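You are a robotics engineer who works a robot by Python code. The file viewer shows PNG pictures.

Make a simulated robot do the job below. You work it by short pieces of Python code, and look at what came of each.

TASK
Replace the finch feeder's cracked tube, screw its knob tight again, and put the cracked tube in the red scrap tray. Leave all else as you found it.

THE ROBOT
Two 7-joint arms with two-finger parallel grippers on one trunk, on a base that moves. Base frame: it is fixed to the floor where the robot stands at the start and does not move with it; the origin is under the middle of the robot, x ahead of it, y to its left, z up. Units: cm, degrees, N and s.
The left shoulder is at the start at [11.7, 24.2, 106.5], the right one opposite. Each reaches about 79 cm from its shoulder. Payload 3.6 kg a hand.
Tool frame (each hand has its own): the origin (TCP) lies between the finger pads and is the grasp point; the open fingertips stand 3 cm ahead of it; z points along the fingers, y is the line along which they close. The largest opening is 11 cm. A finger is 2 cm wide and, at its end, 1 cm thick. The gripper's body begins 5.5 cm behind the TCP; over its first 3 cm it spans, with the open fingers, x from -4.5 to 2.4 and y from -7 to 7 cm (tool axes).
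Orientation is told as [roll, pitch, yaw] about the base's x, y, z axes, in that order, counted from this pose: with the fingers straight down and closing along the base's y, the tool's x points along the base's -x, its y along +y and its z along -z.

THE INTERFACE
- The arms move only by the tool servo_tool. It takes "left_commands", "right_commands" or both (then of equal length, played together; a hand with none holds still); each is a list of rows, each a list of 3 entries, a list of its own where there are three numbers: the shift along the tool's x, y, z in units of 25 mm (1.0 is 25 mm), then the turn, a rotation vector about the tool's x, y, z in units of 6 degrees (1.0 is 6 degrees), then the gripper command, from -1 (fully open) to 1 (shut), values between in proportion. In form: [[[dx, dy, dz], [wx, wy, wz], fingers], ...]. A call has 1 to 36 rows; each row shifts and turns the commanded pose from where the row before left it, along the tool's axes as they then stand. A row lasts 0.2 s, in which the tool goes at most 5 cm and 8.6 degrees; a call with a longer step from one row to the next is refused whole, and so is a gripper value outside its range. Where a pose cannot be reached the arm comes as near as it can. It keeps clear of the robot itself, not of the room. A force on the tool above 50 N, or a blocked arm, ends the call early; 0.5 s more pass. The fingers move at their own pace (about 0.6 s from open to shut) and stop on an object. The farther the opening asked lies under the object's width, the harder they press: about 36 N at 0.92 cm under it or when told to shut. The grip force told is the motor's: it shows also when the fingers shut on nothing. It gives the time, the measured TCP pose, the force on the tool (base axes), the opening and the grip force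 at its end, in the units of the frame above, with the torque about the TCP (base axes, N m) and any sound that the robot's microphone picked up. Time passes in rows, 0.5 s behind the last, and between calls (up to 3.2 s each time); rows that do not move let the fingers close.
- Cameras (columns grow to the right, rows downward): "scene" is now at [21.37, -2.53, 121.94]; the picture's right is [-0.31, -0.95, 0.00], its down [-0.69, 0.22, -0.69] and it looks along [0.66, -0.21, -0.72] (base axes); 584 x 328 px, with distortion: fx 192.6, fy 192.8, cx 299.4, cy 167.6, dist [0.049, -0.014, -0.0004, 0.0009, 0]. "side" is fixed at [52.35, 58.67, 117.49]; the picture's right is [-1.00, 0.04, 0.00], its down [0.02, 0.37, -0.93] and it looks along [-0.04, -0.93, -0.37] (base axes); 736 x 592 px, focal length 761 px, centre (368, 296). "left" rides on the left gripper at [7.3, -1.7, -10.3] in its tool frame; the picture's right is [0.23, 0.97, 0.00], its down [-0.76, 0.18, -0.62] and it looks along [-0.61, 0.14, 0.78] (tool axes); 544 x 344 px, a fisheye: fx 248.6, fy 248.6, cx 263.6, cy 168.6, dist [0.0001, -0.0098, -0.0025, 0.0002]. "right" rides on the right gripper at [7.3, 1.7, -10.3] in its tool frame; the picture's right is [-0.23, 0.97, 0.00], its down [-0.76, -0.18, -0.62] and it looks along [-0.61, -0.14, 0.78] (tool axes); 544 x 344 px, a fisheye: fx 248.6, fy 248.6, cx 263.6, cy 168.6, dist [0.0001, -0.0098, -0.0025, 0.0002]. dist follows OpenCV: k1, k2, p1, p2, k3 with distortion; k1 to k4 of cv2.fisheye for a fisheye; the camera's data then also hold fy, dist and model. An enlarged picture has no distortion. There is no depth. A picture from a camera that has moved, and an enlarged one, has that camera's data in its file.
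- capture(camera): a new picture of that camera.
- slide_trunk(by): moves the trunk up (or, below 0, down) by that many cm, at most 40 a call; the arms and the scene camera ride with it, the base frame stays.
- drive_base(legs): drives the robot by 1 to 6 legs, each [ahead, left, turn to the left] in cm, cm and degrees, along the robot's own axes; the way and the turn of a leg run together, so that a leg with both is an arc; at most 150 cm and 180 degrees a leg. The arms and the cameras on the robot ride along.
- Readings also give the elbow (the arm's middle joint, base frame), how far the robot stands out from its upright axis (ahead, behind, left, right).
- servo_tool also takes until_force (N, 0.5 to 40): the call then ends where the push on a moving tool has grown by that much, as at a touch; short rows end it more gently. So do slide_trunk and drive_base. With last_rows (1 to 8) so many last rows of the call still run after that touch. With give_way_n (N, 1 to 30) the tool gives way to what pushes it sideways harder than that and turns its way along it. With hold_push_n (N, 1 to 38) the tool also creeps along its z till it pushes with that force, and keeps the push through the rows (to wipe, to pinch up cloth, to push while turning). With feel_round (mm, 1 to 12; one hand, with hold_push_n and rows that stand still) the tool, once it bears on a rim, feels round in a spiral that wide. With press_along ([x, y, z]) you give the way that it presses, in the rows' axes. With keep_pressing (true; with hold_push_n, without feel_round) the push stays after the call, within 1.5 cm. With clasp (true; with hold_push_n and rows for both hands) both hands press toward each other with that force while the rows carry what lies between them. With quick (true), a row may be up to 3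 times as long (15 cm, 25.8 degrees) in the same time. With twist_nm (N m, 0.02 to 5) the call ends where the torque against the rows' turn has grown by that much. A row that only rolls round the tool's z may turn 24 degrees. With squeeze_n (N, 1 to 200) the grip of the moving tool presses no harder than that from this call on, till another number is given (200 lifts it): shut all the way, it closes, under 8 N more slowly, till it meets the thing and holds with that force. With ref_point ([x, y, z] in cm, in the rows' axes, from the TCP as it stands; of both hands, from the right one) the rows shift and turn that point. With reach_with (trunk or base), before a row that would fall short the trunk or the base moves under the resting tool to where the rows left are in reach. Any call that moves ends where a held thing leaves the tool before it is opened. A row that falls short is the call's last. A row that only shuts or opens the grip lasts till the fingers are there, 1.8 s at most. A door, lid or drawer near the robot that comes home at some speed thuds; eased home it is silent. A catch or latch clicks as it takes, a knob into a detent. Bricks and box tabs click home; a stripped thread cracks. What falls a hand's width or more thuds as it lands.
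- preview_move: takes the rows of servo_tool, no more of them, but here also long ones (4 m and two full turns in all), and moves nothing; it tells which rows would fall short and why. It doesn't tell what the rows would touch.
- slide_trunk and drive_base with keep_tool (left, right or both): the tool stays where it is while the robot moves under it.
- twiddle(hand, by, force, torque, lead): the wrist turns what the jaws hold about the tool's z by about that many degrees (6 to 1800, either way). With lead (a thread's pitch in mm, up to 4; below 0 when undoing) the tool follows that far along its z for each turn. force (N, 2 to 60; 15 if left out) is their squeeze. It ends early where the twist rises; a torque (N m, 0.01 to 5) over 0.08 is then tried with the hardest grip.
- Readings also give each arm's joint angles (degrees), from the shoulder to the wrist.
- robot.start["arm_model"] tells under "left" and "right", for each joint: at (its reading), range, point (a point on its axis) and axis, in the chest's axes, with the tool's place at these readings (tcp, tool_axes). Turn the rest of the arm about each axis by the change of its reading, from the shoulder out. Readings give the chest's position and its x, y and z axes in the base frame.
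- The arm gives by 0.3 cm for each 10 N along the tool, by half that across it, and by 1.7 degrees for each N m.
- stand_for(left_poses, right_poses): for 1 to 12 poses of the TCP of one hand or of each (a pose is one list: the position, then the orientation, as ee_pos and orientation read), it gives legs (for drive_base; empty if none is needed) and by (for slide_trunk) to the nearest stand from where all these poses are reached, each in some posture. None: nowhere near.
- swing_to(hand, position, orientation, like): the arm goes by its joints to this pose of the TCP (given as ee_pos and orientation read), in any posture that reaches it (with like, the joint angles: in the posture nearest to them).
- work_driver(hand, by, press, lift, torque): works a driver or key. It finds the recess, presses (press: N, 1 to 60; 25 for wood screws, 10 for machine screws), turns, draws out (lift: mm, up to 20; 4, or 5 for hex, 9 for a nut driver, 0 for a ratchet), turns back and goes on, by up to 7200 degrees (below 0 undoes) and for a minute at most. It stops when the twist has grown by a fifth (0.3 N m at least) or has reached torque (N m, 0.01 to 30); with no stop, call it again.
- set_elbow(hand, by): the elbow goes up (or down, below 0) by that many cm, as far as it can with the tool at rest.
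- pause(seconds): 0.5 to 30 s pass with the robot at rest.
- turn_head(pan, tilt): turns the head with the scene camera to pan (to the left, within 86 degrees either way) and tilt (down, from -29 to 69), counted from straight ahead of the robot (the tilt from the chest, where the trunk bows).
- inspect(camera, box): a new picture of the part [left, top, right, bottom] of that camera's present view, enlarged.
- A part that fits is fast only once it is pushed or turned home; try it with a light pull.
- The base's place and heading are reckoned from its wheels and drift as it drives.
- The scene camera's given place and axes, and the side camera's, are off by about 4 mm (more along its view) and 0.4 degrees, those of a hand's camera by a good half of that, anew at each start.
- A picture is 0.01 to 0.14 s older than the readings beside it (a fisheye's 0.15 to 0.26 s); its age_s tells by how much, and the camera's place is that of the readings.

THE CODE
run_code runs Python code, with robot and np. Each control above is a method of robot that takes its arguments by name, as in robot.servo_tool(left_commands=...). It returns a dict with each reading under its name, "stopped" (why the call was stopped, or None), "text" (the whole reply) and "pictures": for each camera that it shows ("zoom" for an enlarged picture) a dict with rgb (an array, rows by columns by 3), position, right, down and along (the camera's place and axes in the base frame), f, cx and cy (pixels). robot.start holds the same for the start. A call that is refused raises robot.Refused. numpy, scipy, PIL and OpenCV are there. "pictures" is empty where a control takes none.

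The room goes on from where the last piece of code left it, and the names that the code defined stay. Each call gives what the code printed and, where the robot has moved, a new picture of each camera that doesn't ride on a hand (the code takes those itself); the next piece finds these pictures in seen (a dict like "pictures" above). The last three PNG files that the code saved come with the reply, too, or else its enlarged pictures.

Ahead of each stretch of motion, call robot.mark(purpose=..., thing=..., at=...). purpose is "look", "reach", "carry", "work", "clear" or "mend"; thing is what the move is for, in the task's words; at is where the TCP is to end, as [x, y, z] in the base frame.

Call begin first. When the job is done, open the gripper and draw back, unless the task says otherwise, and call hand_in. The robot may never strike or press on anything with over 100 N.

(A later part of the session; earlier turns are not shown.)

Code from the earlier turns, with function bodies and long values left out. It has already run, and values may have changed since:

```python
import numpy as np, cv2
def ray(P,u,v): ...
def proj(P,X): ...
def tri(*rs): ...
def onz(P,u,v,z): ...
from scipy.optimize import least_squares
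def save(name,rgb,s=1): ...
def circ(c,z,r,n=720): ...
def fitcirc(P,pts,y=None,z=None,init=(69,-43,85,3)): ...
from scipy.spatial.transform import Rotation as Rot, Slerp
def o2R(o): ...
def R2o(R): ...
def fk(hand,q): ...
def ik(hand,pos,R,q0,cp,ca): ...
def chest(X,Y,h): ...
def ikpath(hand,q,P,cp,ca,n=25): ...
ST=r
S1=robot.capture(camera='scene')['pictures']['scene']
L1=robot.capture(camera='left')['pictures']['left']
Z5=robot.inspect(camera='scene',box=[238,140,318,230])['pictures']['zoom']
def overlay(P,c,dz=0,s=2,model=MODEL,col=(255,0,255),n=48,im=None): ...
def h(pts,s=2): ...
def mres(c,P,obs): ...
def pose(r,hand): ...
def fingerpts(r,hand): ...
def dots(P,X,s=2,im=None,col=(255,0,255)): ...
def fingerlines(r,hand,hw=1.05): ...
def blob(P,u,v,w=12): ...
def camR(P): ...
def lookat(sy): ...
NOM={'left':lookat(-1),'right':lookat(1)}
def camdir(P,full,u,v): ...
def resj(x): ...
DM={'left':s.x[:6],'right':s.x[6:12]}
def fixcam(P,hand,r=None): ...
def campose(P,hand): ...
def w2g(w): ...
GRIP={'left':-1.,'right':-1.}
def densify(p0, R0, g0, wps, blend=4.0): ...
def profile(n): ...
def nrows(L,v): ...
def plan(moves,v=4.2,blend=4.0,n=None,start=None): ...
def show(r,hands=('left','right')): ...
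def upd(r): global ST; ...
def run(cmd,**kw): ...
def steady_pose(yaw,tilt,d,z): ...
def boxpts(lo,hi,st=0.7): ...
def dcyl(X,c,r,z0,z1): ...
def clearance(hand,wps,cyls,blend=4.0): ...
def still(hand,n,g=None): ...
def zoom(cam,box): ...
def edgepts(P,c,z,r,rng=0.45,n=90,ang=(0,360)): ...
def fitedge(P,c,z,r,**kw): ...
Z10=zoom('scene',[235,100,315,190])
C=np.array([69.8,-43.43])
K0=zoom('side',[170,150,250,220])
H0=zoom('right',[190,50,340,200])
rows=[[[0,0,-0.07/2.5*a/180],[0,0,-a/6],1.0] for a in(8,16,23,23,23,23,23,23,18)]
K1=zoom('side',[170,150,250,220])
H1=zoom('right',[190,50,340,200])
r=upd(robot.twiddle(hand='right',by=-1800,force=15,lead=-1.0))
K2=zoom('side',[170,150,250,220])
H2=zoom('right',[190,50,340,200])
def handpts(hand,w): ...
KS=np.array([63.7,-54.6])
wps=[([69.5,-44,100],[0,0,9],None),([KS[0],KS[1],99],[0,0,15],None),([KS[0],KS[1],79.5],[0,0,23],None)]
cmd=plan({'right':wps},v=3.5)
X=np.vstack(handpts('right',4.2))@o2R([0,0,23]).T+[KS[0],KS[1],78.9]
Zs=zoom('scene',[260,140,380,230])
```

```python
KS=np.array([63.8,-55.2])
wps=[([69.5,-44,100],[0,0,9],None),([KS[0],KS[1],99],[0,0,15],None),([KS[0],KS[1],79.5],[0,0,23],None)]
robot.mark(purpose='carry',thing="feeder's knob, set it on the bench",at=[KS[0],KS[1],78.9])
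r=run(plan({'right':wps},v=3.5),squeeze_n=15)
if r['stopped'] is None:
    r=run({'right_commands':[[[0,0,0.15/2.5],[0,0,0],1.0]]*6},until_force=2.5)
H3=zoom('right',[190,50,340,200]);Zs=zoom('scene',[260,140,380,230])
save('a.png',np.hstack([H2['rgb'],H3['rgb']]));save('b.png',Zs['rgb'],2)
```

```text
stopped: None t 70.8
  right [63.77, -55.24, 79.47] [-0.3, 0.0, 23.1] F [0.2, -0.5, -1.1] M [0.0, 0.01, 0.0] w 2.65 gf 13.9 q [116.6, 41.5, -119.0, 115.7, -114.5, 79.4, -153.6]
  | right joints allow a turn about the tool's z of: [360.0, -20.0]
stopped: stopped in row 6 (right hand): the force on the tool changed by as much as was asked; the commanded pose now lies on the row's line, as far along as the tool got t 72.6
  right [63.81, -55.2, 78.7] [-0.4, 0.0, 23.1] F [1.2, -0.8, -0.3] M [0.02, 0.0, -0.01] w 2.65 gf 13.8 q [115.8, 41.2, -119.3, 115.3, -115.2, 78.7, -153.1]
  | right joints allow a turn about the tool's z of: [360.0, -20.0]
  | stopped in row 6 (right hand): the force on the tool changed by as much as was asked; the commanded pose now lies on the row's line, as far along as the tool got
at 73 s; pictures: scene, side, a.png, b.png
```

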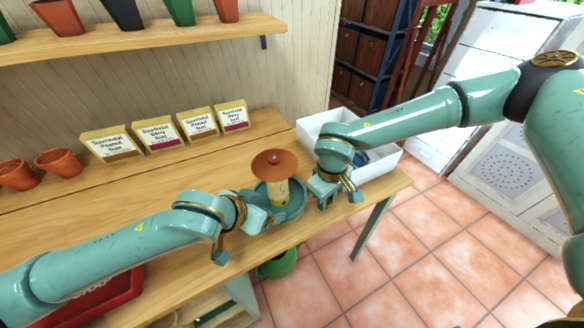

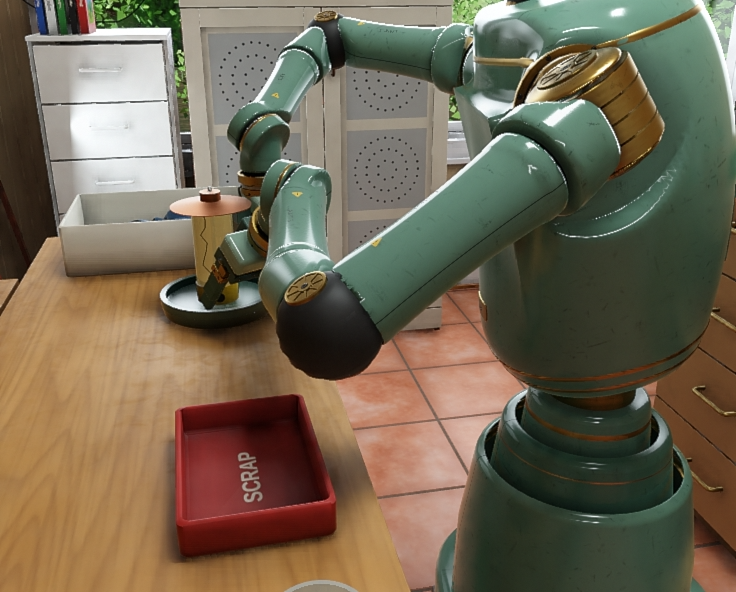

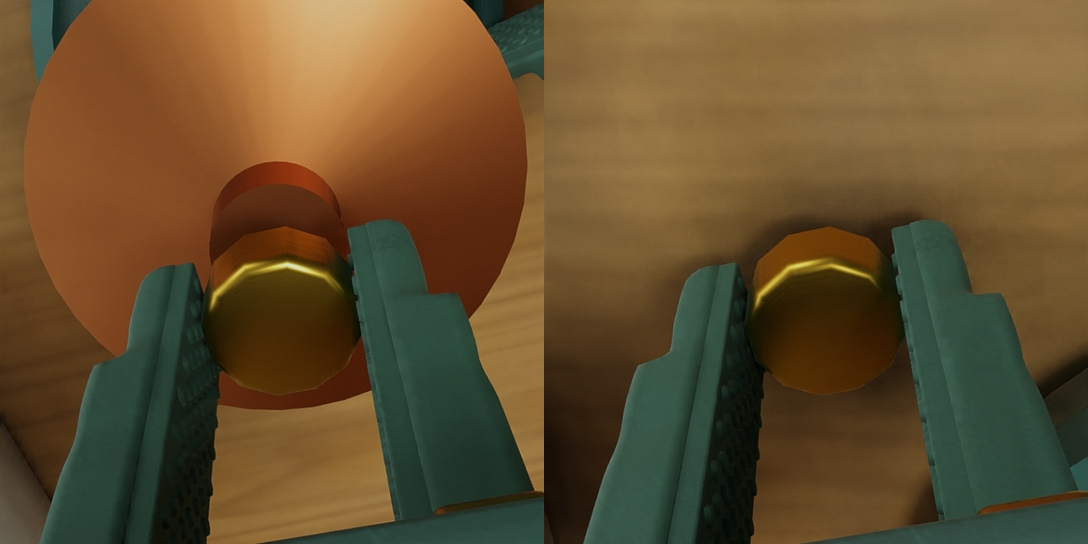

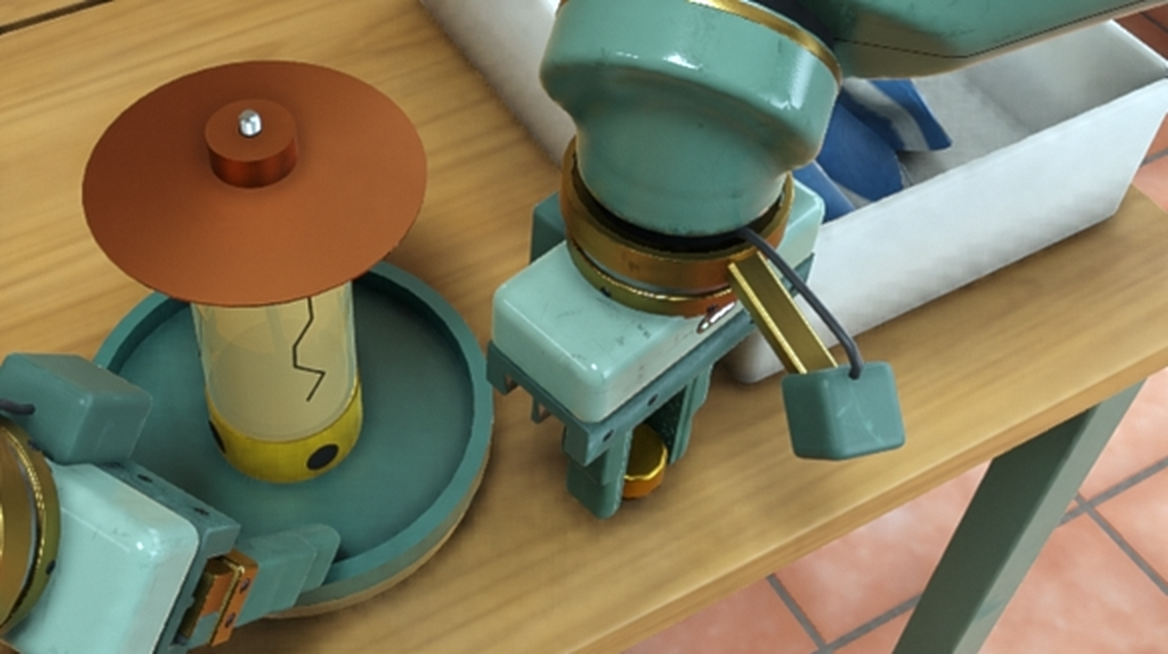

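```python
KNOBPOSE=pose(ST,'right');RoofRefScene=zoom('scene',[245,140,305,190]);RoofRefSide=zoom('side',[160,140,260,220])
robot.mark(purpose='clear',thing="feeder's knob",at=[KS[0],KS[1],78.7])
r=run(still('right',1,w2g(4.2)))
H4=zoom('right',[190,50,340,200])
robot.mark(purpose='reach',thing="feeder's roof",at=[C[0],C[1],94.05])
wps=[([KS[0],KS[1],98.5],[0,0,14],None),([C[0],C[1],98.5],[0,0,8],None),([C[0],C[1],94.1],[0,0,8],None)]
cl=clearance('right',wps,[(C,5.5,90.1,90.6),(C,1.4,90,92.05),(C,0.3,90,92.6)]);print(cl)
if ST['right_gripper_width']>3.8 and cl.min()>0.3:
    r=run(plan({'right':wps},v=3.8))
H5=zoom('right',[190,50,340,200]);Zs=zoom('scene',[245,130,365,220]);K=zoom('side',[160,140,260,220])
save('a.png',np.hstack([H4['rgb'],H5['rgb']]));save('b.png',Zs['rgb'],2);save('c.png',K['rgb'])
```

```text
stopped: None t 73.1
  right [63.8, -55.19, 78.69] [-0.4, 0.0, 23.1] F [-0.8, 0.1, -0.2] M [-0.04, 0.03, 0.01] w 4.16 gf 0.1 q [115.7, 41.2, -119.3, 115.3, -115.2, 78.7, -153.1]
  | right joints allow a turn about the tool's z of: [360.0, -20.0]
[0.5  0.73 1.83]
stopped: None t 76.1
  right [69.72, -43.54, 94.03] [0.4, 0.0, 7.9] F [0.7, -0.2, -0.6] M [0.01, -0.02, 0.01] w 4.16 gf 0.0 q [127.4, 20.6, -106.7, 93.6, -99.0, 96.3, -149.2]
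  | right joints allow a turn about the tool's z of: [350.0, -20.0]
at 76 s; pictures: scene, side, a.png, b.png, c.png
```

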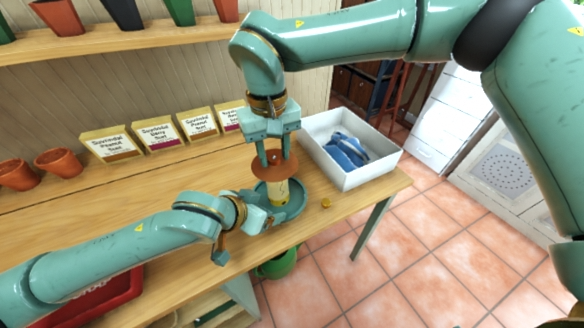

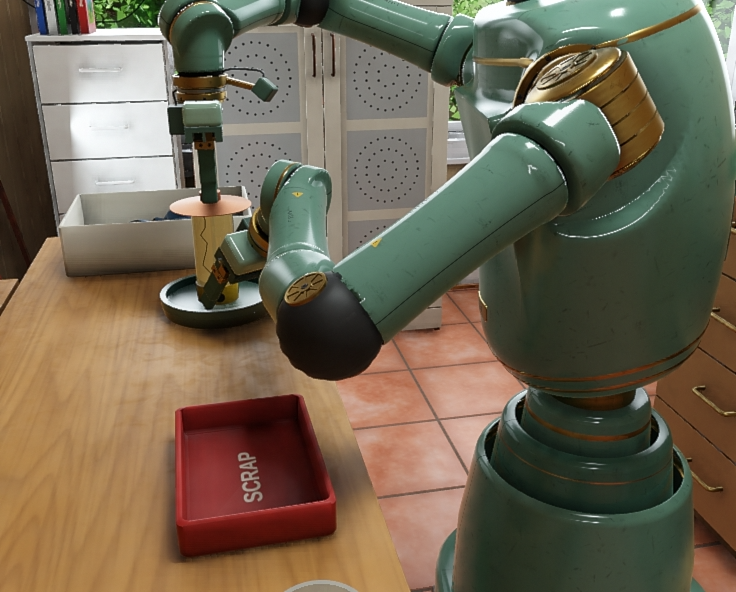

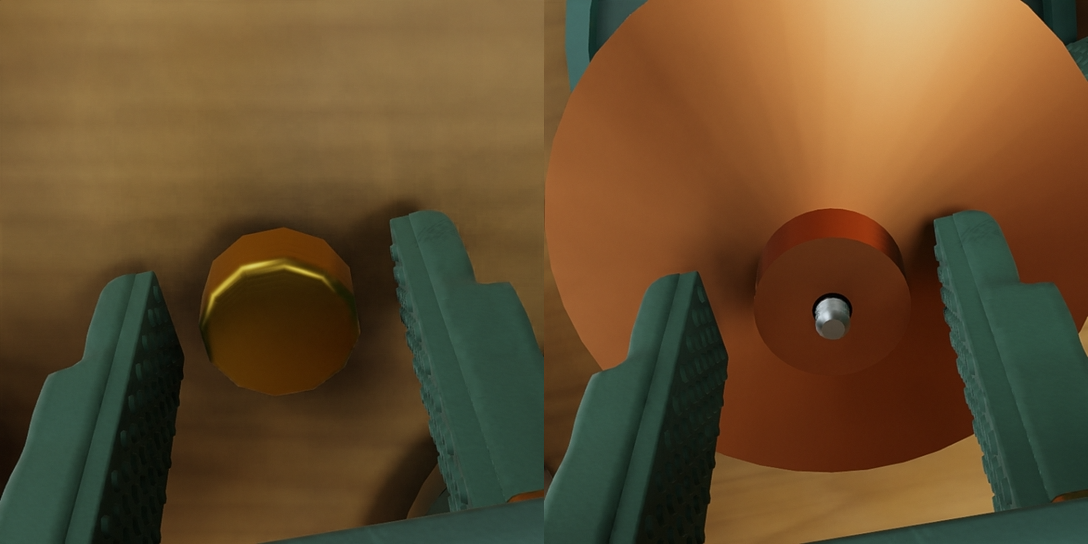

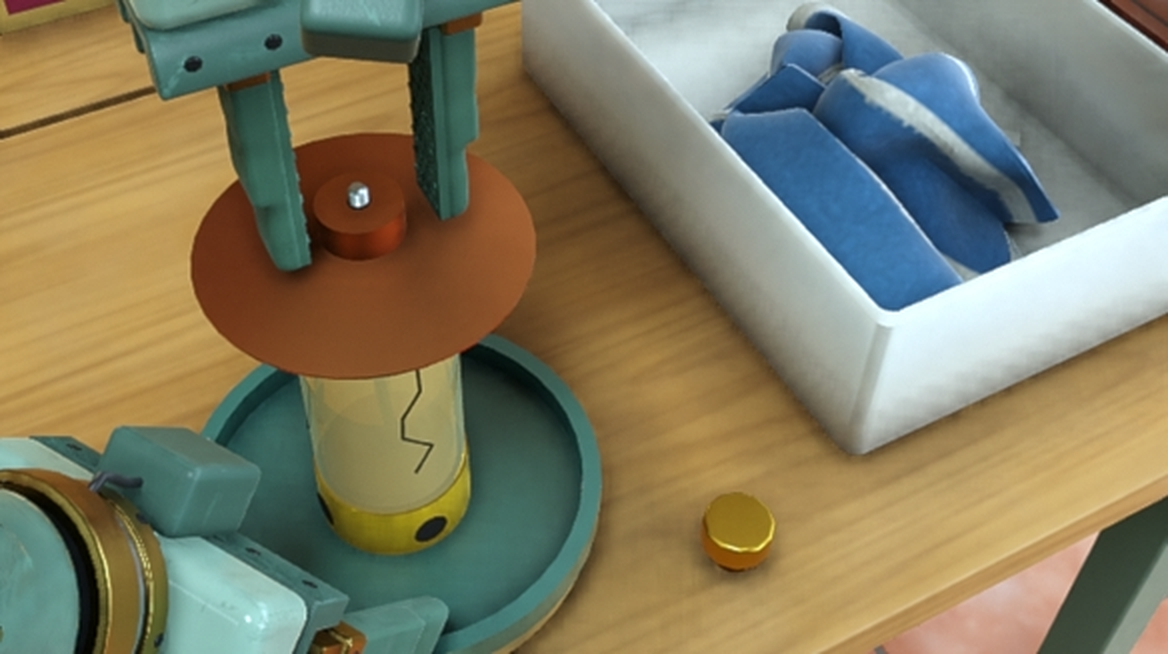

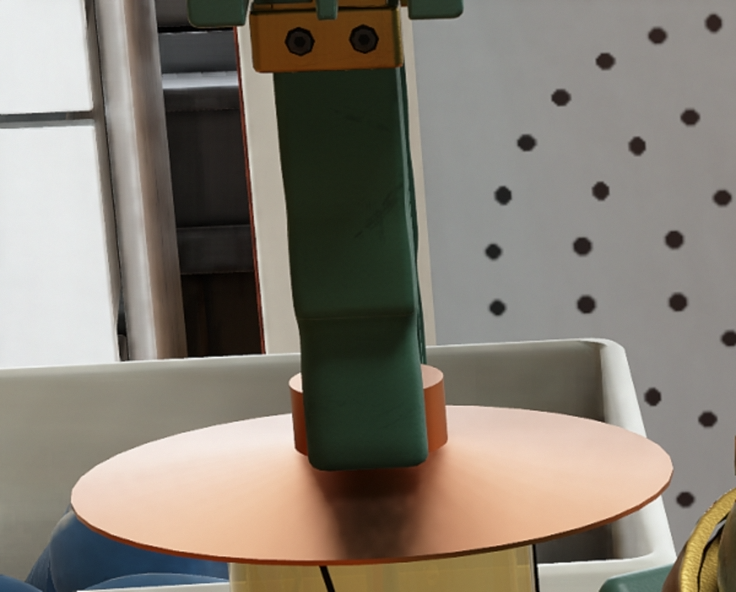

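```python
def tzoom(hand,box):
    full=robot.capture(camera=hand)['pictures'][hand];P=robot.inspect(camera=hand,box=[int(b) for b in box])['pictures']['zoom']
    t0,Rm=NOM[hand];R=Rot.from_rotvec(np.radians(DM[hand][3:])).as_matrix()@Rm@camR(full).T@camR(P);Q=dict(P)
    Q['position']=t0+DM[hand][:3];Q['right'],Q['down'],Q['along']=R.T;Q['tcp']=campose(full,hand);return Q
T=tzoom('right',[190,50,340,200]);T2=tzoom('right',[140,0,390,210])
print(T['tcp'][0],R2o(T['tcp'][1]))
for z in(1.9,2.0,2.1,2.2): print(z,'hub top',fitedge(T,(0,.2),z,1.4,rng=.2),'rim',fitedge(T2,(0,.2),z+1.95,5.49,ang=(-80,80)))
hub=fitedge(T,(0,.2),2.05,1.4,rng=.2)[0];print(onz(T,833-544,326,1.5))
dy=float(np.clip(hub[1],0,0.25))
rows=[[[0,dy/2.5,0.05/2.5],[0,0,0],w2g(3.5)],[[0,0,0],[0,0,0],1.0]]
r=run({'right_commands':rows},squeeze_n=25)
ROOFPOSE=pose(ST,'right');TR0=tzoom('right',[190,50,340,200]);print(TR0['tcp'][0],R2o(TR0['tcp'][1]),fitedge(TR0,(0,0),2.0,1.4,rng=.2))
RoofG_scene=zoom('scene',[245,130,305,190]);RoofG_side=zoom('side',[160,140,260,220])
save('a.png',np.hstack([T['rgb'],TR0['rgb']]))
```

```text
[ 69.58 -43.49  94.07] [0.37 0.02 7.72]
1.9 hub top (array([0.22, 0.17, 1.35]), 0.7) rim (array([0.17, 0.14, 5.31]), 0.97)
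2.0 hub top (array([0.16, 0.15, 1.36]), 0.99) rim (array([0.12, 0.13, 5.35]), 0.98)
2.1 hub top (array([0.12, 0.14, 1.36]), 0.98) rim (array([0.07, 0.12, 5.39]), 0.98)
2.2 hub top (array([0.06, 0.13, 1.37]), 0.96) rim (array([0.02, 0.11, 5.43]), 0.98)
[0.16 0.16 1.5 ]
stopped: None t 77.0
  right [69.84, -43.21, 94.14] [0.2, 0.0, 7.8] F [-0.2, -0.6, -0.3] M [0.02, -0.01, -0.02] w 2.71 gf 23.3 q [127.3, 20.3, -106.6, 93.3, -99.0, 96.3, -149.3]
  | right joints allow a turn about the tool's z of: [350.0, -20.0]
[ 69.73 -43.25  93.98] [0.32 0.05 7.74] (array([0.06, 0.  , 1.39]), 0.86)
at 77 s; pictures: scene, side, a.png
```

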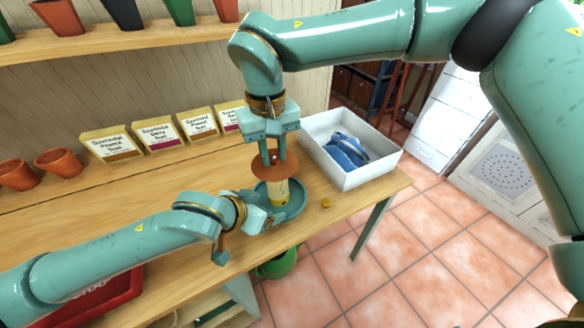

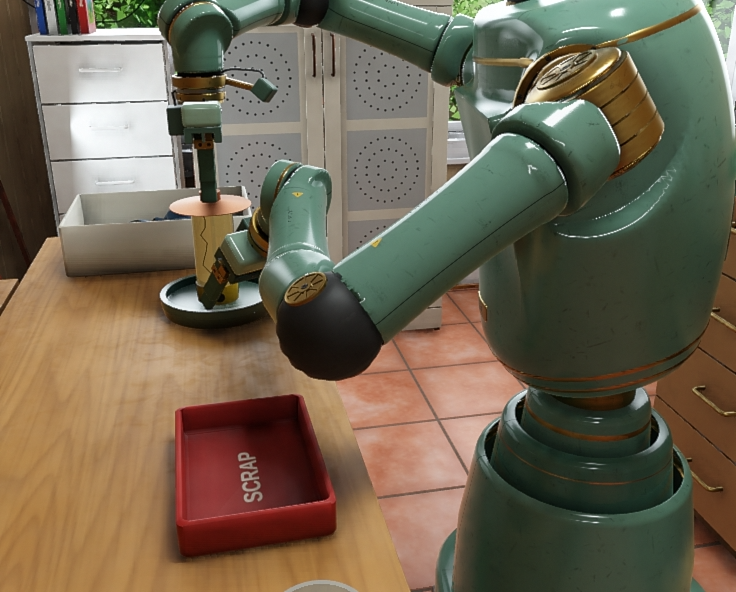

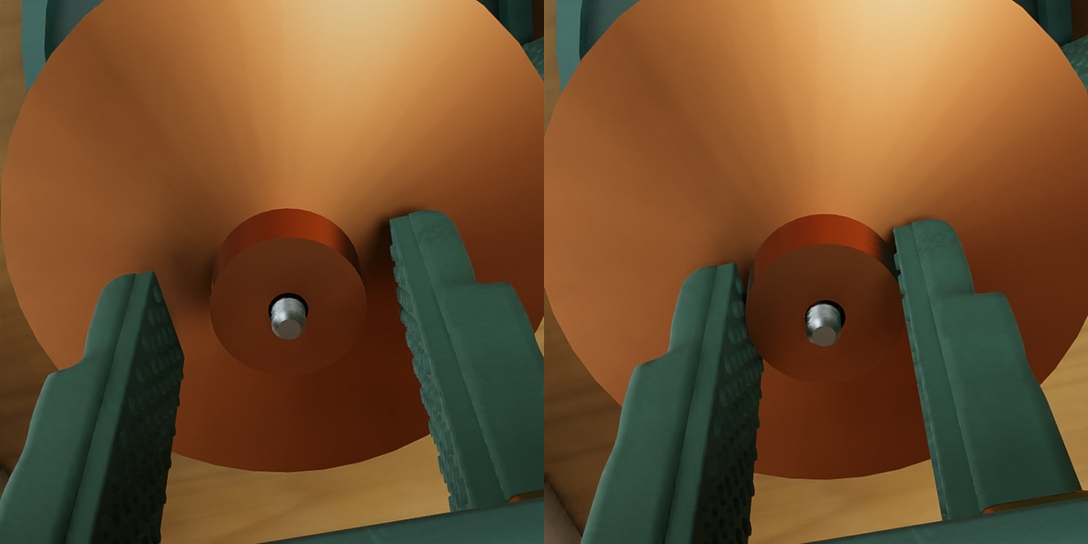

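```python
PARK=[69,-66,101]
robot.mark(purpose='carry',thing="feeder's roof, lift it off and hold it aside",at=PARK)
p,R=pose(ST,'right');up=R.T@np.array([0,0,1.])
r=run({'right_commands':[[(up*d/2.5).tolist(),[0,0,0],1.0] for d in(.25,.5,.7,.9,1.1,1.3,1.25)]})
Zs=zoom('scene',[235,120,325,210]);K=zoom('side',[150,120,270,240]);TR1=tzoom('right',[190,50,340,200])
print(TR1['tcp'][0])
save('a.png',np.hstack([TR0['rgb'],TR1['rgb']]));save('b.png',Zs['rgb'],2);save('c.png',K['rgb'],1.5)
```

```text
stopped: None t 78.8
  right [69.92, -43.25, 100.31] [0.2, 0.0, 7.8] F [0.3, -0.8, -1.1] M [0.01, 0.0, -0.01] w 2.7 gf 23.0 q [133.7, 19.5, -105.1, 89.4, -95.6, 103.2, -155.3]
  | right joints allow a turn about the tool's z of: [330.0, -10.0]
[ 69.75 -43.32 100.15]
at 79 s; pictures: scene, side, a.png, b.png, c.png
```

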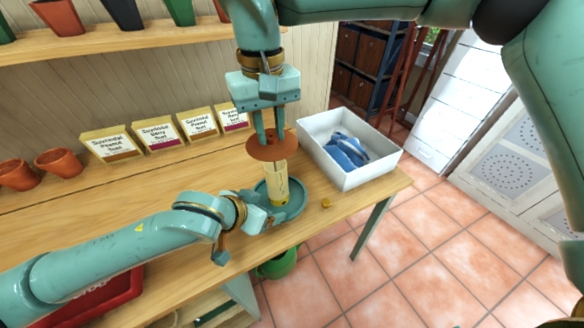

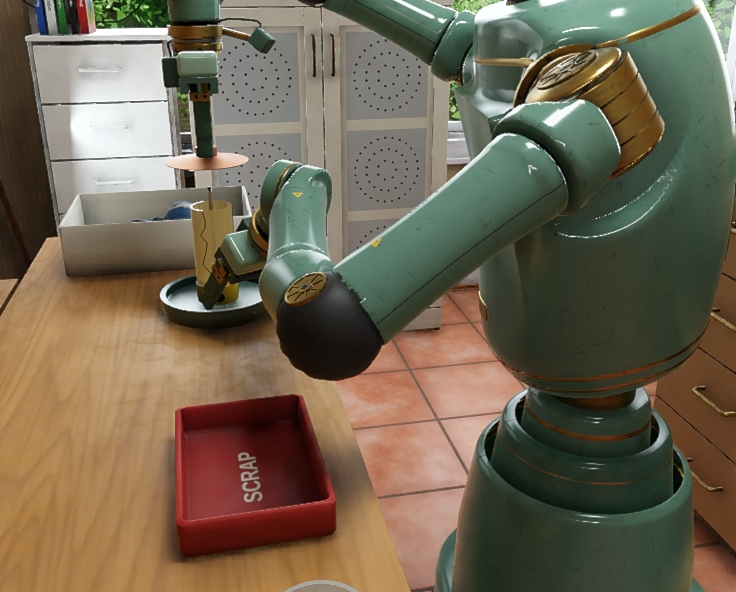

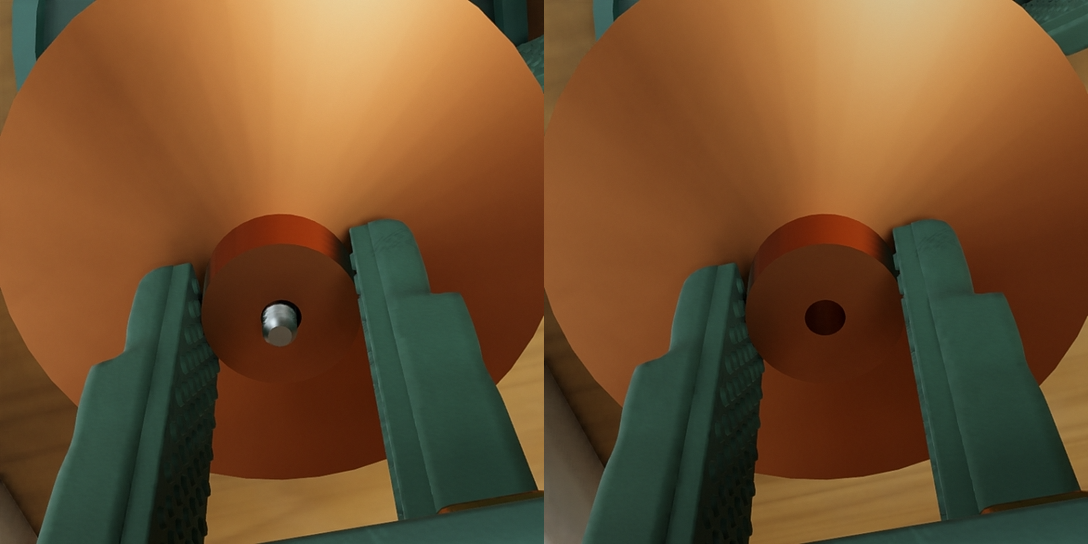

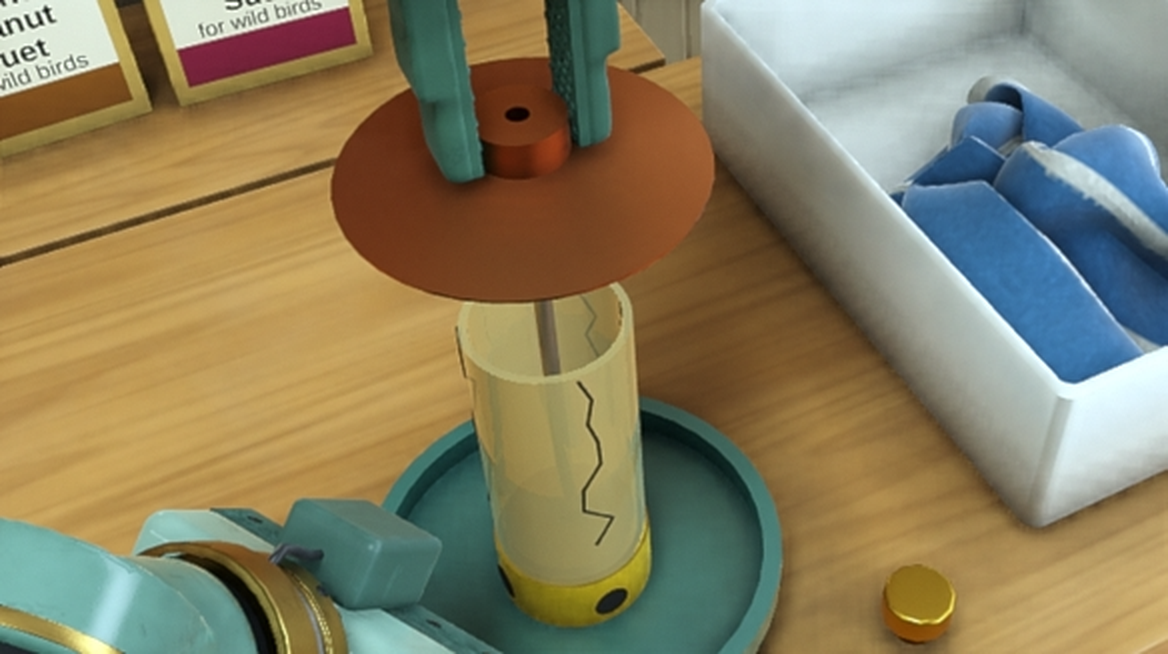

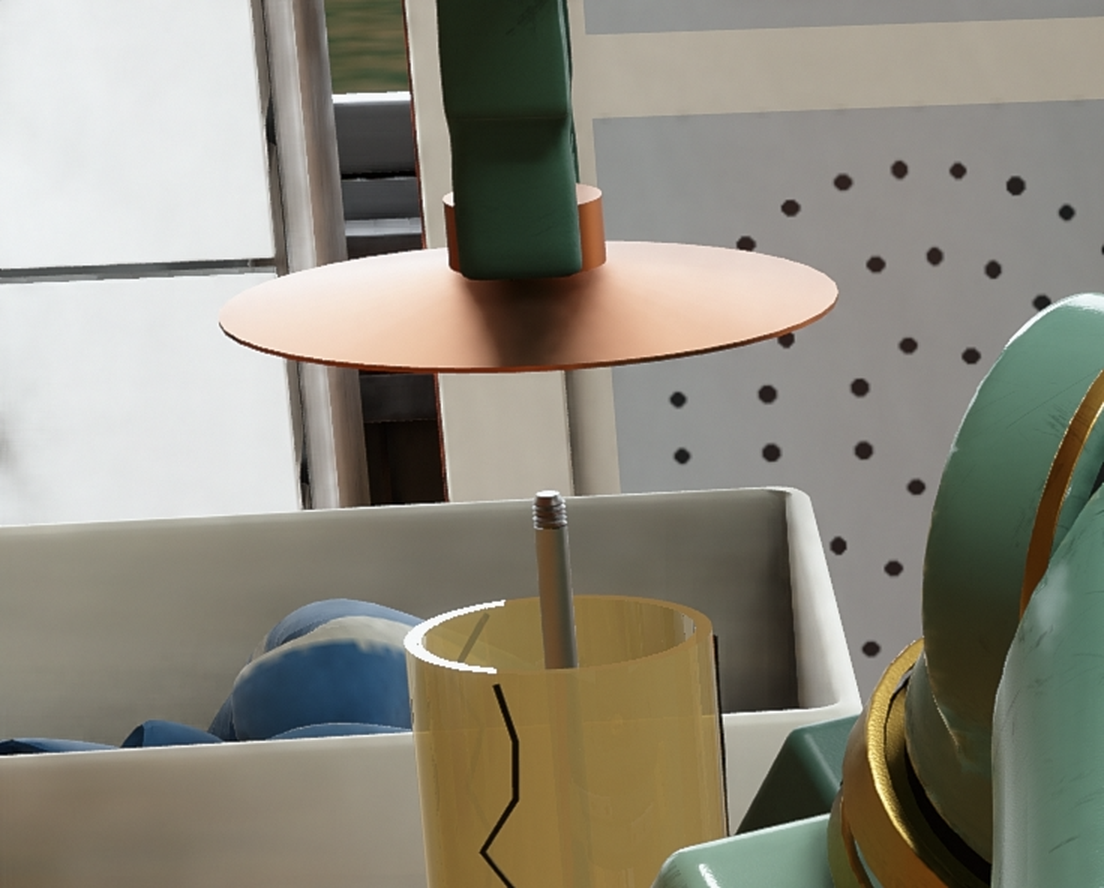

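```python
RoofL_scene,RoofL_side=Zs,K;RoofL_pose=pose(ST,'right')
print('tube top',fitedge(Zs,C,90.05,2.8,rng=.15,ang=(60,130)),fitcirc(K,h([(404,645),(714,620),(560,671),(460,668),(660,655),(500,601),(640,597)],1.5),y=-42.8,init=(69,-43,90,2.8)))
p,R=pose(ST,'left')
wl=[(p+[-0.3,0.3,4],[0,-36,-50],None),([65.3,-38.2,90.5],[0,-12,-50],None),([C[0],C[1]+.05,91.5],[0,0,-50],w2g(8)),([C[0],C[1]+.05,89.6],[0,0,-50],w2g(7.2))]
cl=clearance('left',wl,[(C,2.85,76,90.1),(C,.3,90,92.6)]);print(cl)
cmdL=plan({'left':wl},v=3.0);n=len(cmdL['left_commands'])
cmdR=plan({'right':[(PARK,[0.2,0,0],None)]},v=4.0)
cmdR['right_commands']+=[[[0,0,0],[0,0,0],1.0]]*(n-len(cmdR['right_commands']))
cmd={**cmdL,**cmdR};t=robot.preview_move(**cmd)['text'];print(n,len(cmdR['right_commands']),t)
if cl.min()>0.6 and 'every row' in t:
    robot.mark(purpose='reach',thing="cracked tube",at=[C[0],C[1],89.6])
    r=run(cmd)
    TL=tzoom('left',[170,60,360,220]);print(TL['tcp'][0],R2o(TL['tcp'][1]))
    save('a.png',overlay(TL,(0,0),model=[(-0.45,2.8),(-0.45,2.55),(10.35,2.8)]))
```

```text
tube top (array([ 69.88, -43.46,   2.78]), 0.82) (array([ 69.3 , -42.8 ,  90.66,   2.76]), np.float64(0.09198811580249444))
[0.73 1.2 ]
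12 12 every row is in reach
stopped: None t 82.5
  left [69.86, -43.39, 89.0] [-0.2, 0.9, -49.8] F [-0.3, -1.0, 0.6] M [0.0, 0.02, 0.01] w 7.08 gf 0.1 q [103.9, -2.6, -84.6, 71.7, 126.4, -117.1, 64.0]
  right [68.74, -66.12, 100.95] [0.3, 0.2, -0.1] F [0.0, 0.5, -0.7] M [0.05, 0.01, 0.07] w 2.7 gf 23.5 q [153.2, 47.5, -131.2, 99.7, -91.2, 100.0, -172.2]
  | left joints allow a turn about the tool's z of: [260.0, -140.0]
  | right joints allow a turn about the tool's z of: [340.0, 0.0]
[ 70.05 -43.33  89.01] [ -0.27   0.78 -49.82]
at 83 s; pictures: scene, side, a.png
```

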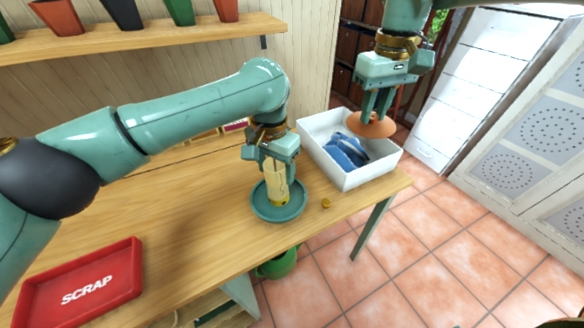

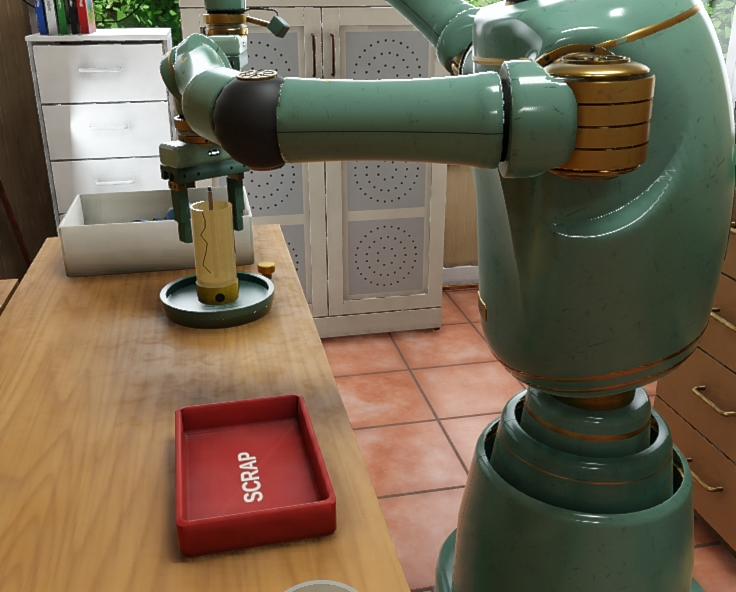

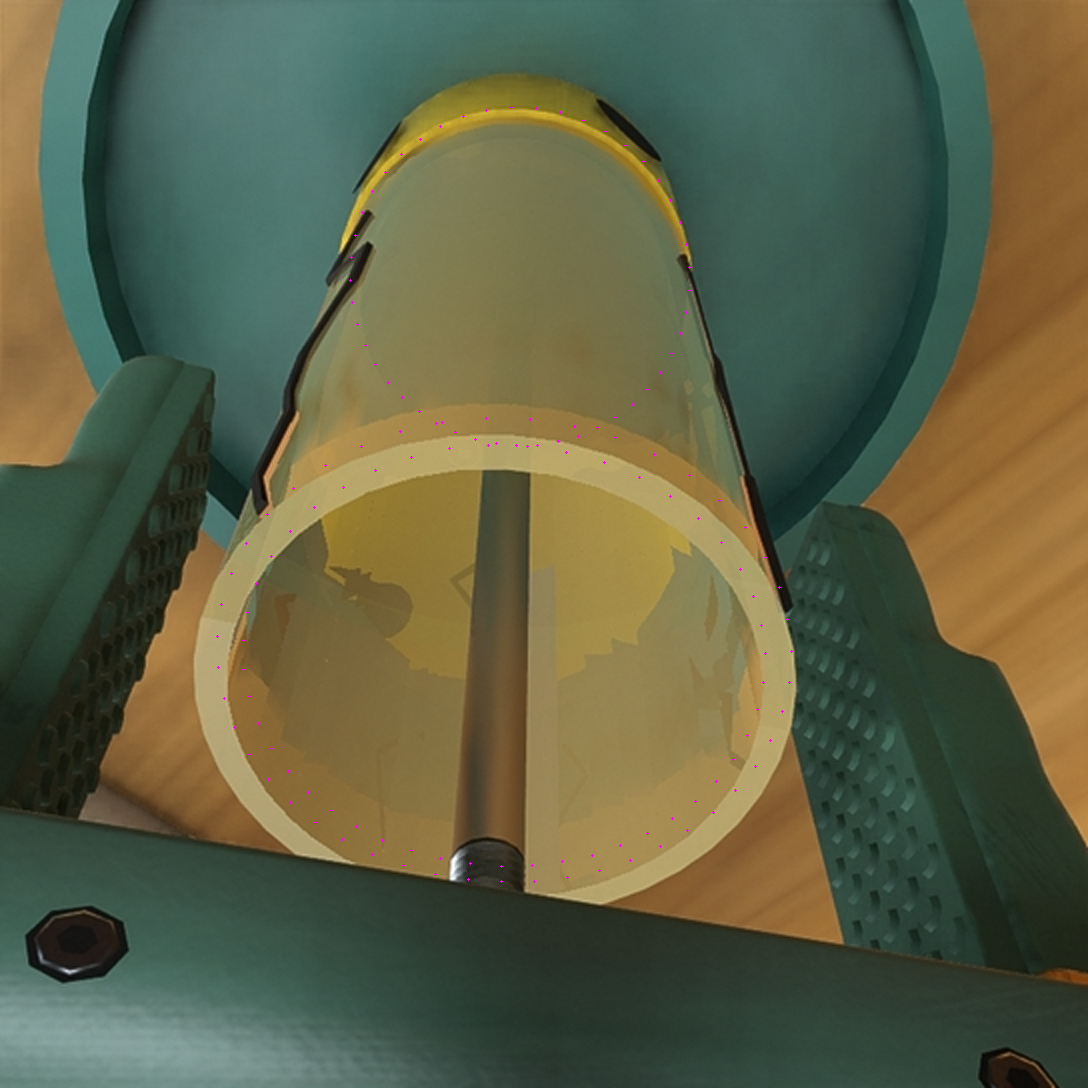

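```python
def fitz(P,pts,r,z0):
    s=least_squares(lambda p:[np.hypot(*(onz(P,u,v,p[2])[:2]-p[:2]))-r for u,v in pts],[0,0,z0] if abs(z0)<40 else [C[0],C[1],z0]);return s.x,round(np.abs(s.fun).max(),3)
outer=h([(195,660),(795,690),(500,434),(300,493),(700,507),(680,872),(280,825)]);inner=h([(228,690),(763,690),(500,469),(350,503),(670,530),(650,862),(300,822)])
print(fitcirc(TL,outer,z=-1.05,init=(0,0,-1,2.8)),fitcirc(TL,inner,z=-1.05,init=(0,0,-1,2.5)),fitz(TL,outer,2.8,-1))
top=fitz(TL,outer,2.8,-1)[0]
p,R=pose(ST,'left');tc=p+R@top;print('tube top in base',tc)
d=np.clip(tc[:2]-p[:2],-.25,.25)
cmd=plan({'left':[([p[0]+d[0],p[1]+d[1],p[2]],[0,0,-50],w2g(6.3))]},n=2)
cmd['left_commands']+=[[[0,0,0],[0,0,0],1.0]]
r=run(cmd,squeeze_n=10)
TUBEPOSE=pose(ST,'left');TL0=tzoom('left',[170,60,360,220]);print(TL0['tcp'][0],R2o(TL0['tcp'][1]))
TubeG_scene=zoom('scene',[250,160,310,215]);TubeG_side=zoom('side',[150,180,290,330])
save('a.png',np.hstack([TL['rgb'],TL0['rgb']]))
```

```text
(array([ 0.12, -0.05, -1.05,  2.78]), np.float64(0.07163182491893938)) (array([ 0.09, -0.08, -1.05,  2.5 ]), np.float64(0.030900081859610573)) (array([ 0.08, -0.05, -1.  ]), np.float64(0.073))
tube top in base [ 69.78 -43.37  90.  ]
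stopped: None t 83.9
  left [69.82, -43.57, 88.91] [0.1, 0.2, -49.8] F [-0.1, 0.4, 0.0] M [0.04, 0.01, 0.02] w 5.57 gf 9.9 q [103.8, -2.2, -84.6, 73.0, 125.4, -116.4, 64.5]
  | left joints allow a turn about the tool's z of: [260.0, -140.0]
[ 69.77 -43.51  88.9 ] [  0.05   0.02 -49.86]
at 84 s; pictures: scene, side, a.png
```

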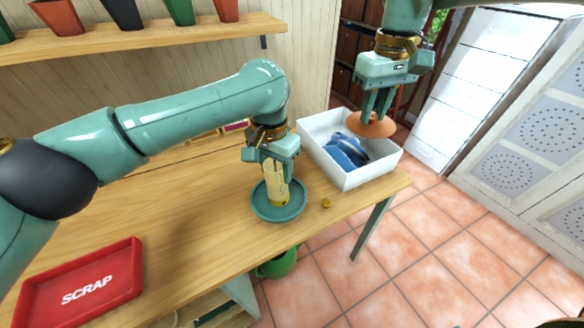

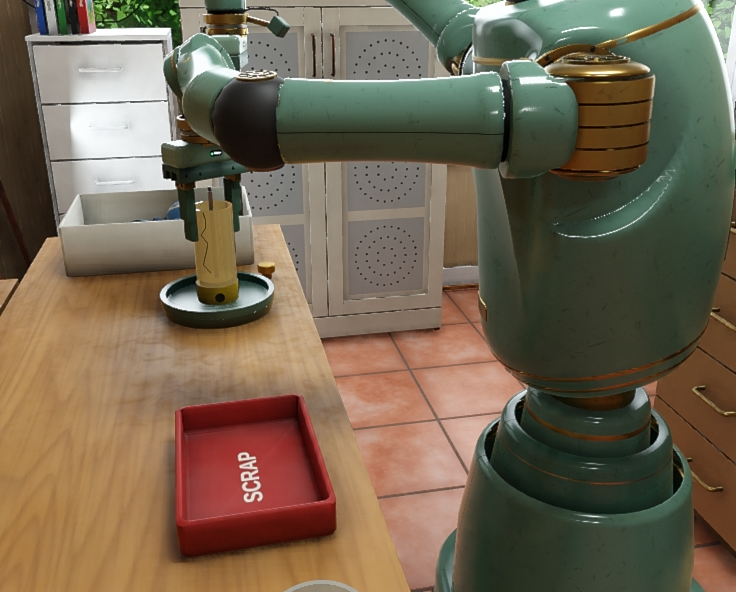

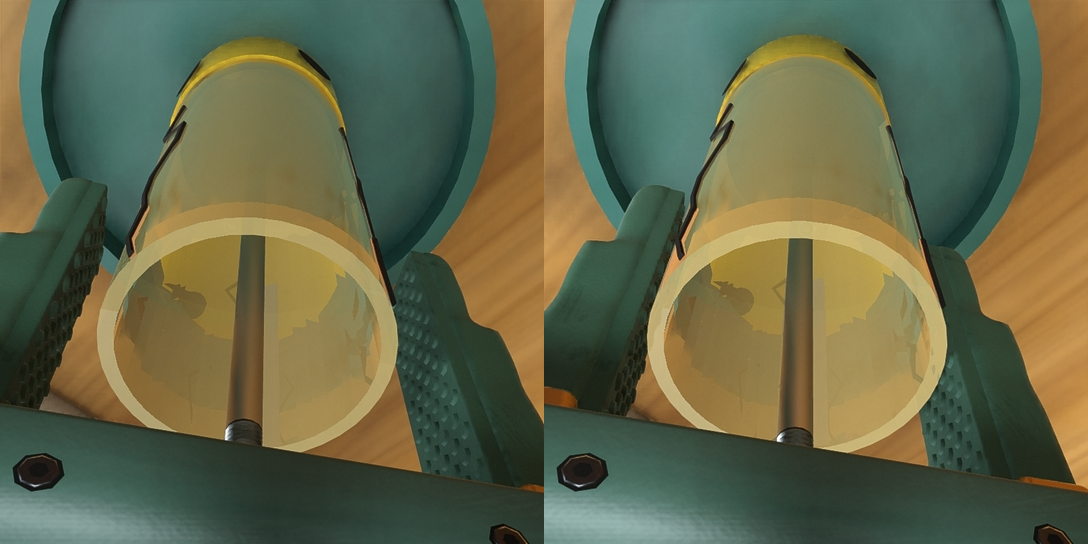

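```python
L1f=fixcam(L1,'left',robot.start)
cs=np.array([onz(L1f,u/2,v/2,78.1) for u,v in[(776,212),(913,236),(878,332),(744,326)]]);print(cs,cs.mean(0))
print(onz(S1,141,238,78.1),onz(S1,142,289,78.1),onz(S1,23,280,78.1))
print('new tube',onz(L1f,1019/2,329/2,86.3),onz(L1f,981/2,284/2,75.5))
TC=np.array([61.1,-1.6])
wl=[([C[0],C[1]-.05,106],[0,0,-50],None),([TC[0]+.5,TC[1]-2,95],[0,0,-10],None),([TC[0],TC[1],86.0],[0,0,-5],None)]
f,L=densify(*pose(ST,'left'),1,wl,3.0)
for s in np.arange(12,26,2): print(f(s)[0]-[C[0],C[1],9.7])
cmd=plan({'left':wl},v=4.0,blend=3.0);t=robot.preview_move(**cmd)['text'];print(len(cmd['left_commands']),t)
if 'every row' in t and np.linalg.norm(cs.mean(0)[:2]-TC)<1.2:
    robot.mark(purpose='carry',thing="cracked tube, to the red scrap tray",at=[TC[0],TC[1],85.0])
    r=run(cmd)
    L4=robot.capture(camera='left')['pictures']['left'];save('a.png',L4['rgb'],2)
    Bare_side=zoom('side',[180,262,255,318]);Bare_scene=zoom('scene',[255,175,303,215]);save('b.png',Bare_side['rgb']);save('c.png',Bare_scene['rgb'],1.5)
```

```text
[[ 55.78 -13.37  78.1 ]
 [ 52.3    5.7   78.1 ]
 [ 65.46   9.37  78.1 ]
 [ 69.22 -10.4   78.1 ]] [60.69 -2.17 78.1 ]
[ 68.19 -10.8   78.1 ] [ 56.79 -13.19  78.1 ] [66.06  9.34 78.1 ]
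new tube [54.31 26.59 86.3 ] [54.16 28.24 75.5 ]
[ 0.01 -0.08 91.21]
[ 0.   -0.07 93.21]
[-0.06  0.23 94.83]
[-0.25  1.15 95.6 ]
[-0.57  2.7  95.54]
[-0.95  4.59 95.02]
[-1.34  6.48 94.5 ]
20 every row is in reach
stopped: None t 88.3
  left [61.17, -1.54, 85.84] [-0.2, 0.2, -5.4] F [-1.0, 0.5, -1.2] M [0.04, 0.04, -0.01] w 5.55 gf 9.9 q [103.6, 75.9, -90.9, 121.9, 121.8, -106.2, 74.7]
  | left joints allow a turn about the tool's z of: [250.0, -100.0]
at 88 s; pictures: scene, side, a.png, b.png, c.png
```

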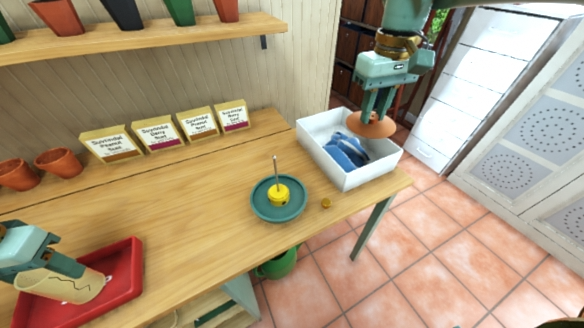

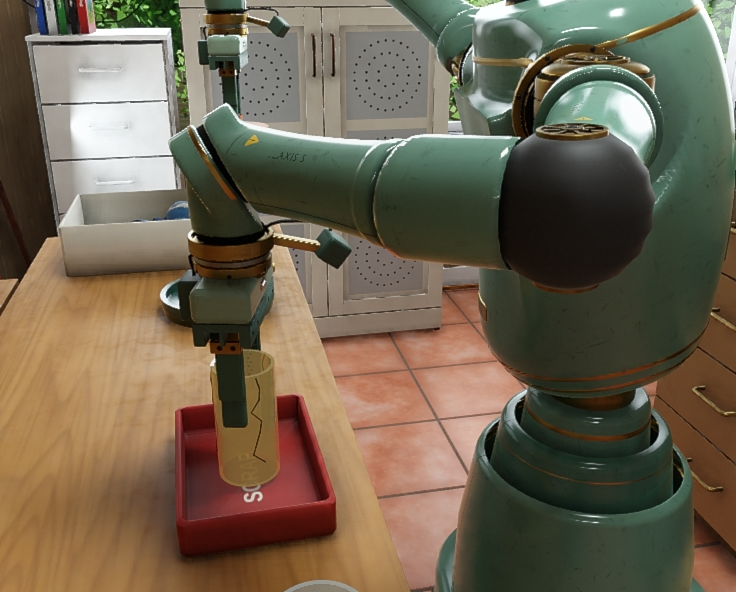

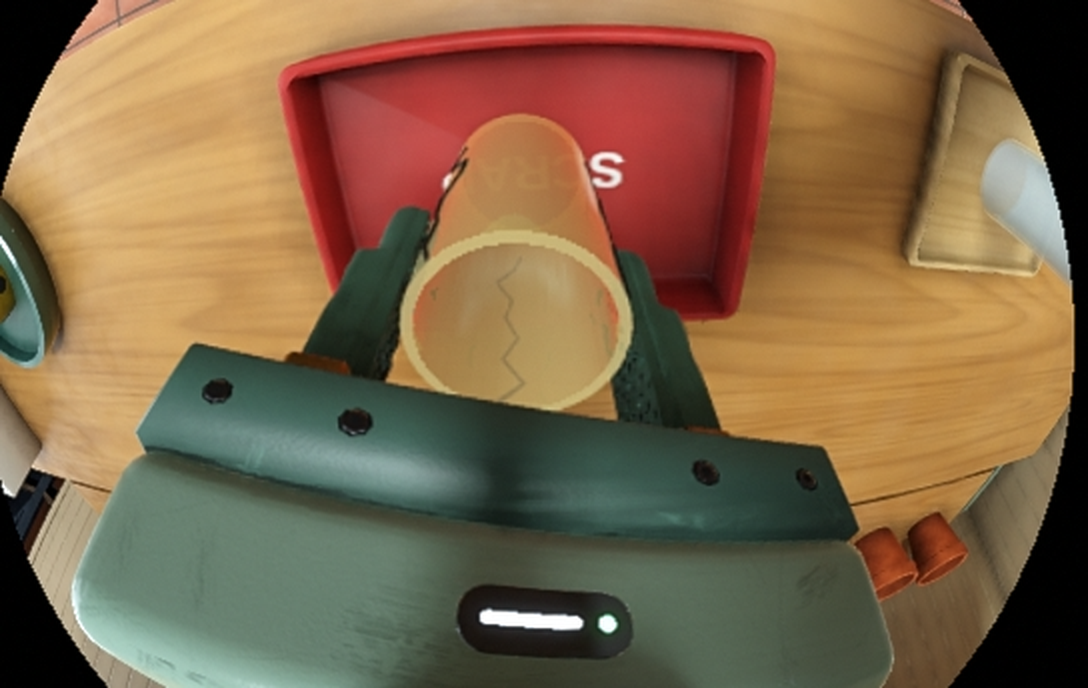

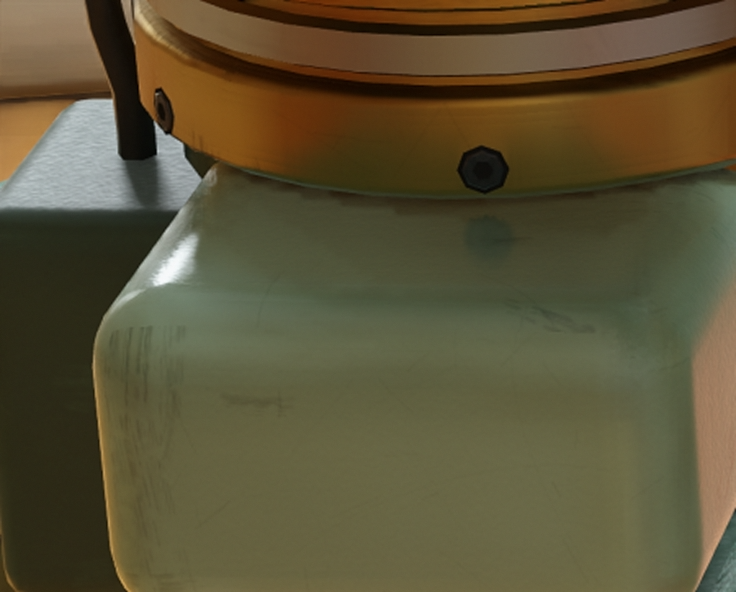

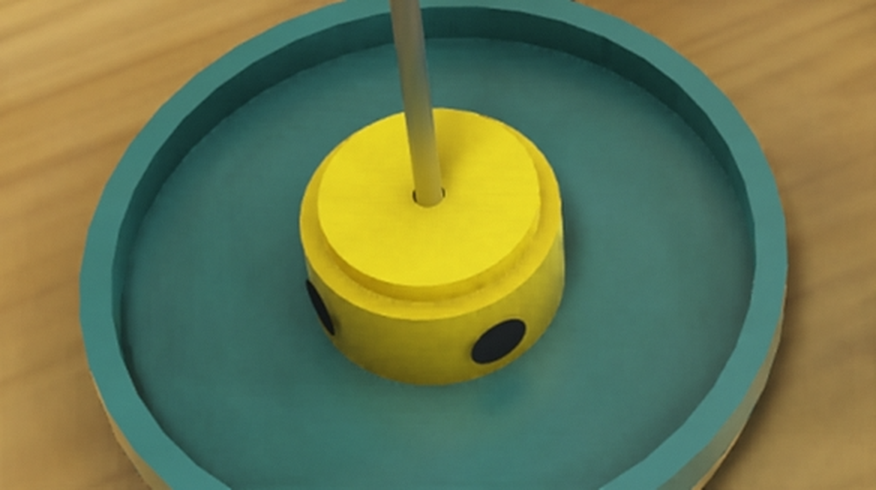

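```python
r=run({'left_commands':[[[0,0,0.2/2.5],[0,0,0],1.0]]*8},until_force=2.5)
if r['stopped'] and ST['left_ee_pos'][2]<85.6:
    robot.mark(purpose='clear',thing="cracked tube",at=[TC[0],TC[1],91.5])
    r=run(still('left',1,w2g(7.5)))
    p,R=pose(ST,'left');NT=np.array([54.2,26.7])
    wl=[(p+[0,0,8],None,w2g(8.5)),([NT[0],NT[1]-2,93],[0,0,10],w2g(9)),([NT[0],NT[1],90.5],[0,0,10],None)]
    cl=clearance('left',wl,[(p[:2],2.85,75,86.2),(NT,3.5,75,86.5)],3.0);print(cl)
    cmd=plan({'left':wl},v=4.0,blend=3.0);t=robot.preview_move(**cmd)['text'];print(t)
    if 'every row' in t and cl.min()>0.5:
        robot.mark(purpose='reach',thing="new tube",at=[NT[0],NT[1],85.2])
        r=run(cmd)
        TN=tzoom('left',[160,20,370,210]);print(TN['tcp'][0],R2o(TN['tcp'][1]))
        save('a.png',overlay(TN,(0,0),model=[(4.3,2.8),(4.3,2.5),(15.1,2.8)]))
```

```text
stopped: stopped in row 5 (left hand): the force on the tool changed by as much as was asked; the commanded pose now lies on the row's line, as far along as the tool got t 89.7
  left [61.25, -1.44, 85.3] [-0.1, 0.1, -5.4] F [-0.7, 0.2, -0.9] M [-0.04, -0.02, -0.02] w 5.55 gf 9.7 q [102.8, 76.0, -91.0, 121.9, 120.8, -105.4, 74.2]
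  | left joints allow a turn about the tool's z of: [250.0, -100.0]
  | stopped in row 5 (left hand): the force on the tool changed by as much as was asked; the commanded pose now lies on the row's line, as far along as the tool got
stopped: None t 90.3
  left [61.21, -1.52, 85.26] [-0.2, 0.1, -5.0] F [-0.6, -0.6, -0.2] M [0.03, 0.01, 0.0] w 7.45 gf 0.0 q [102.7, 76.1, -91.0, 121.9, 120.7, -105.3, 74.6]
  | left joints allow a turn about the tool's z of: [250.0, -100.0]
[0.91 1.42]
every row is in reach
stopped: None t 93.3
  left [54.35, 26.87, 90.66] [-0.2, 0.0, 9.8] F [0.4, -0.2, 0.2] M [-0.02, 0.0, -0.02] w 9.04 gf 0.1 q [112.6, 99.7, -89.5, 89.7, 129.7, -119.9, 41.1]
  | left joints allow a turn about the tool's z of: [220.0, -130.0]
[54.41 26.79 90.68] [-0.1  -0.07  9.87]
at 93 s; pictures: scene, side, a.png
```

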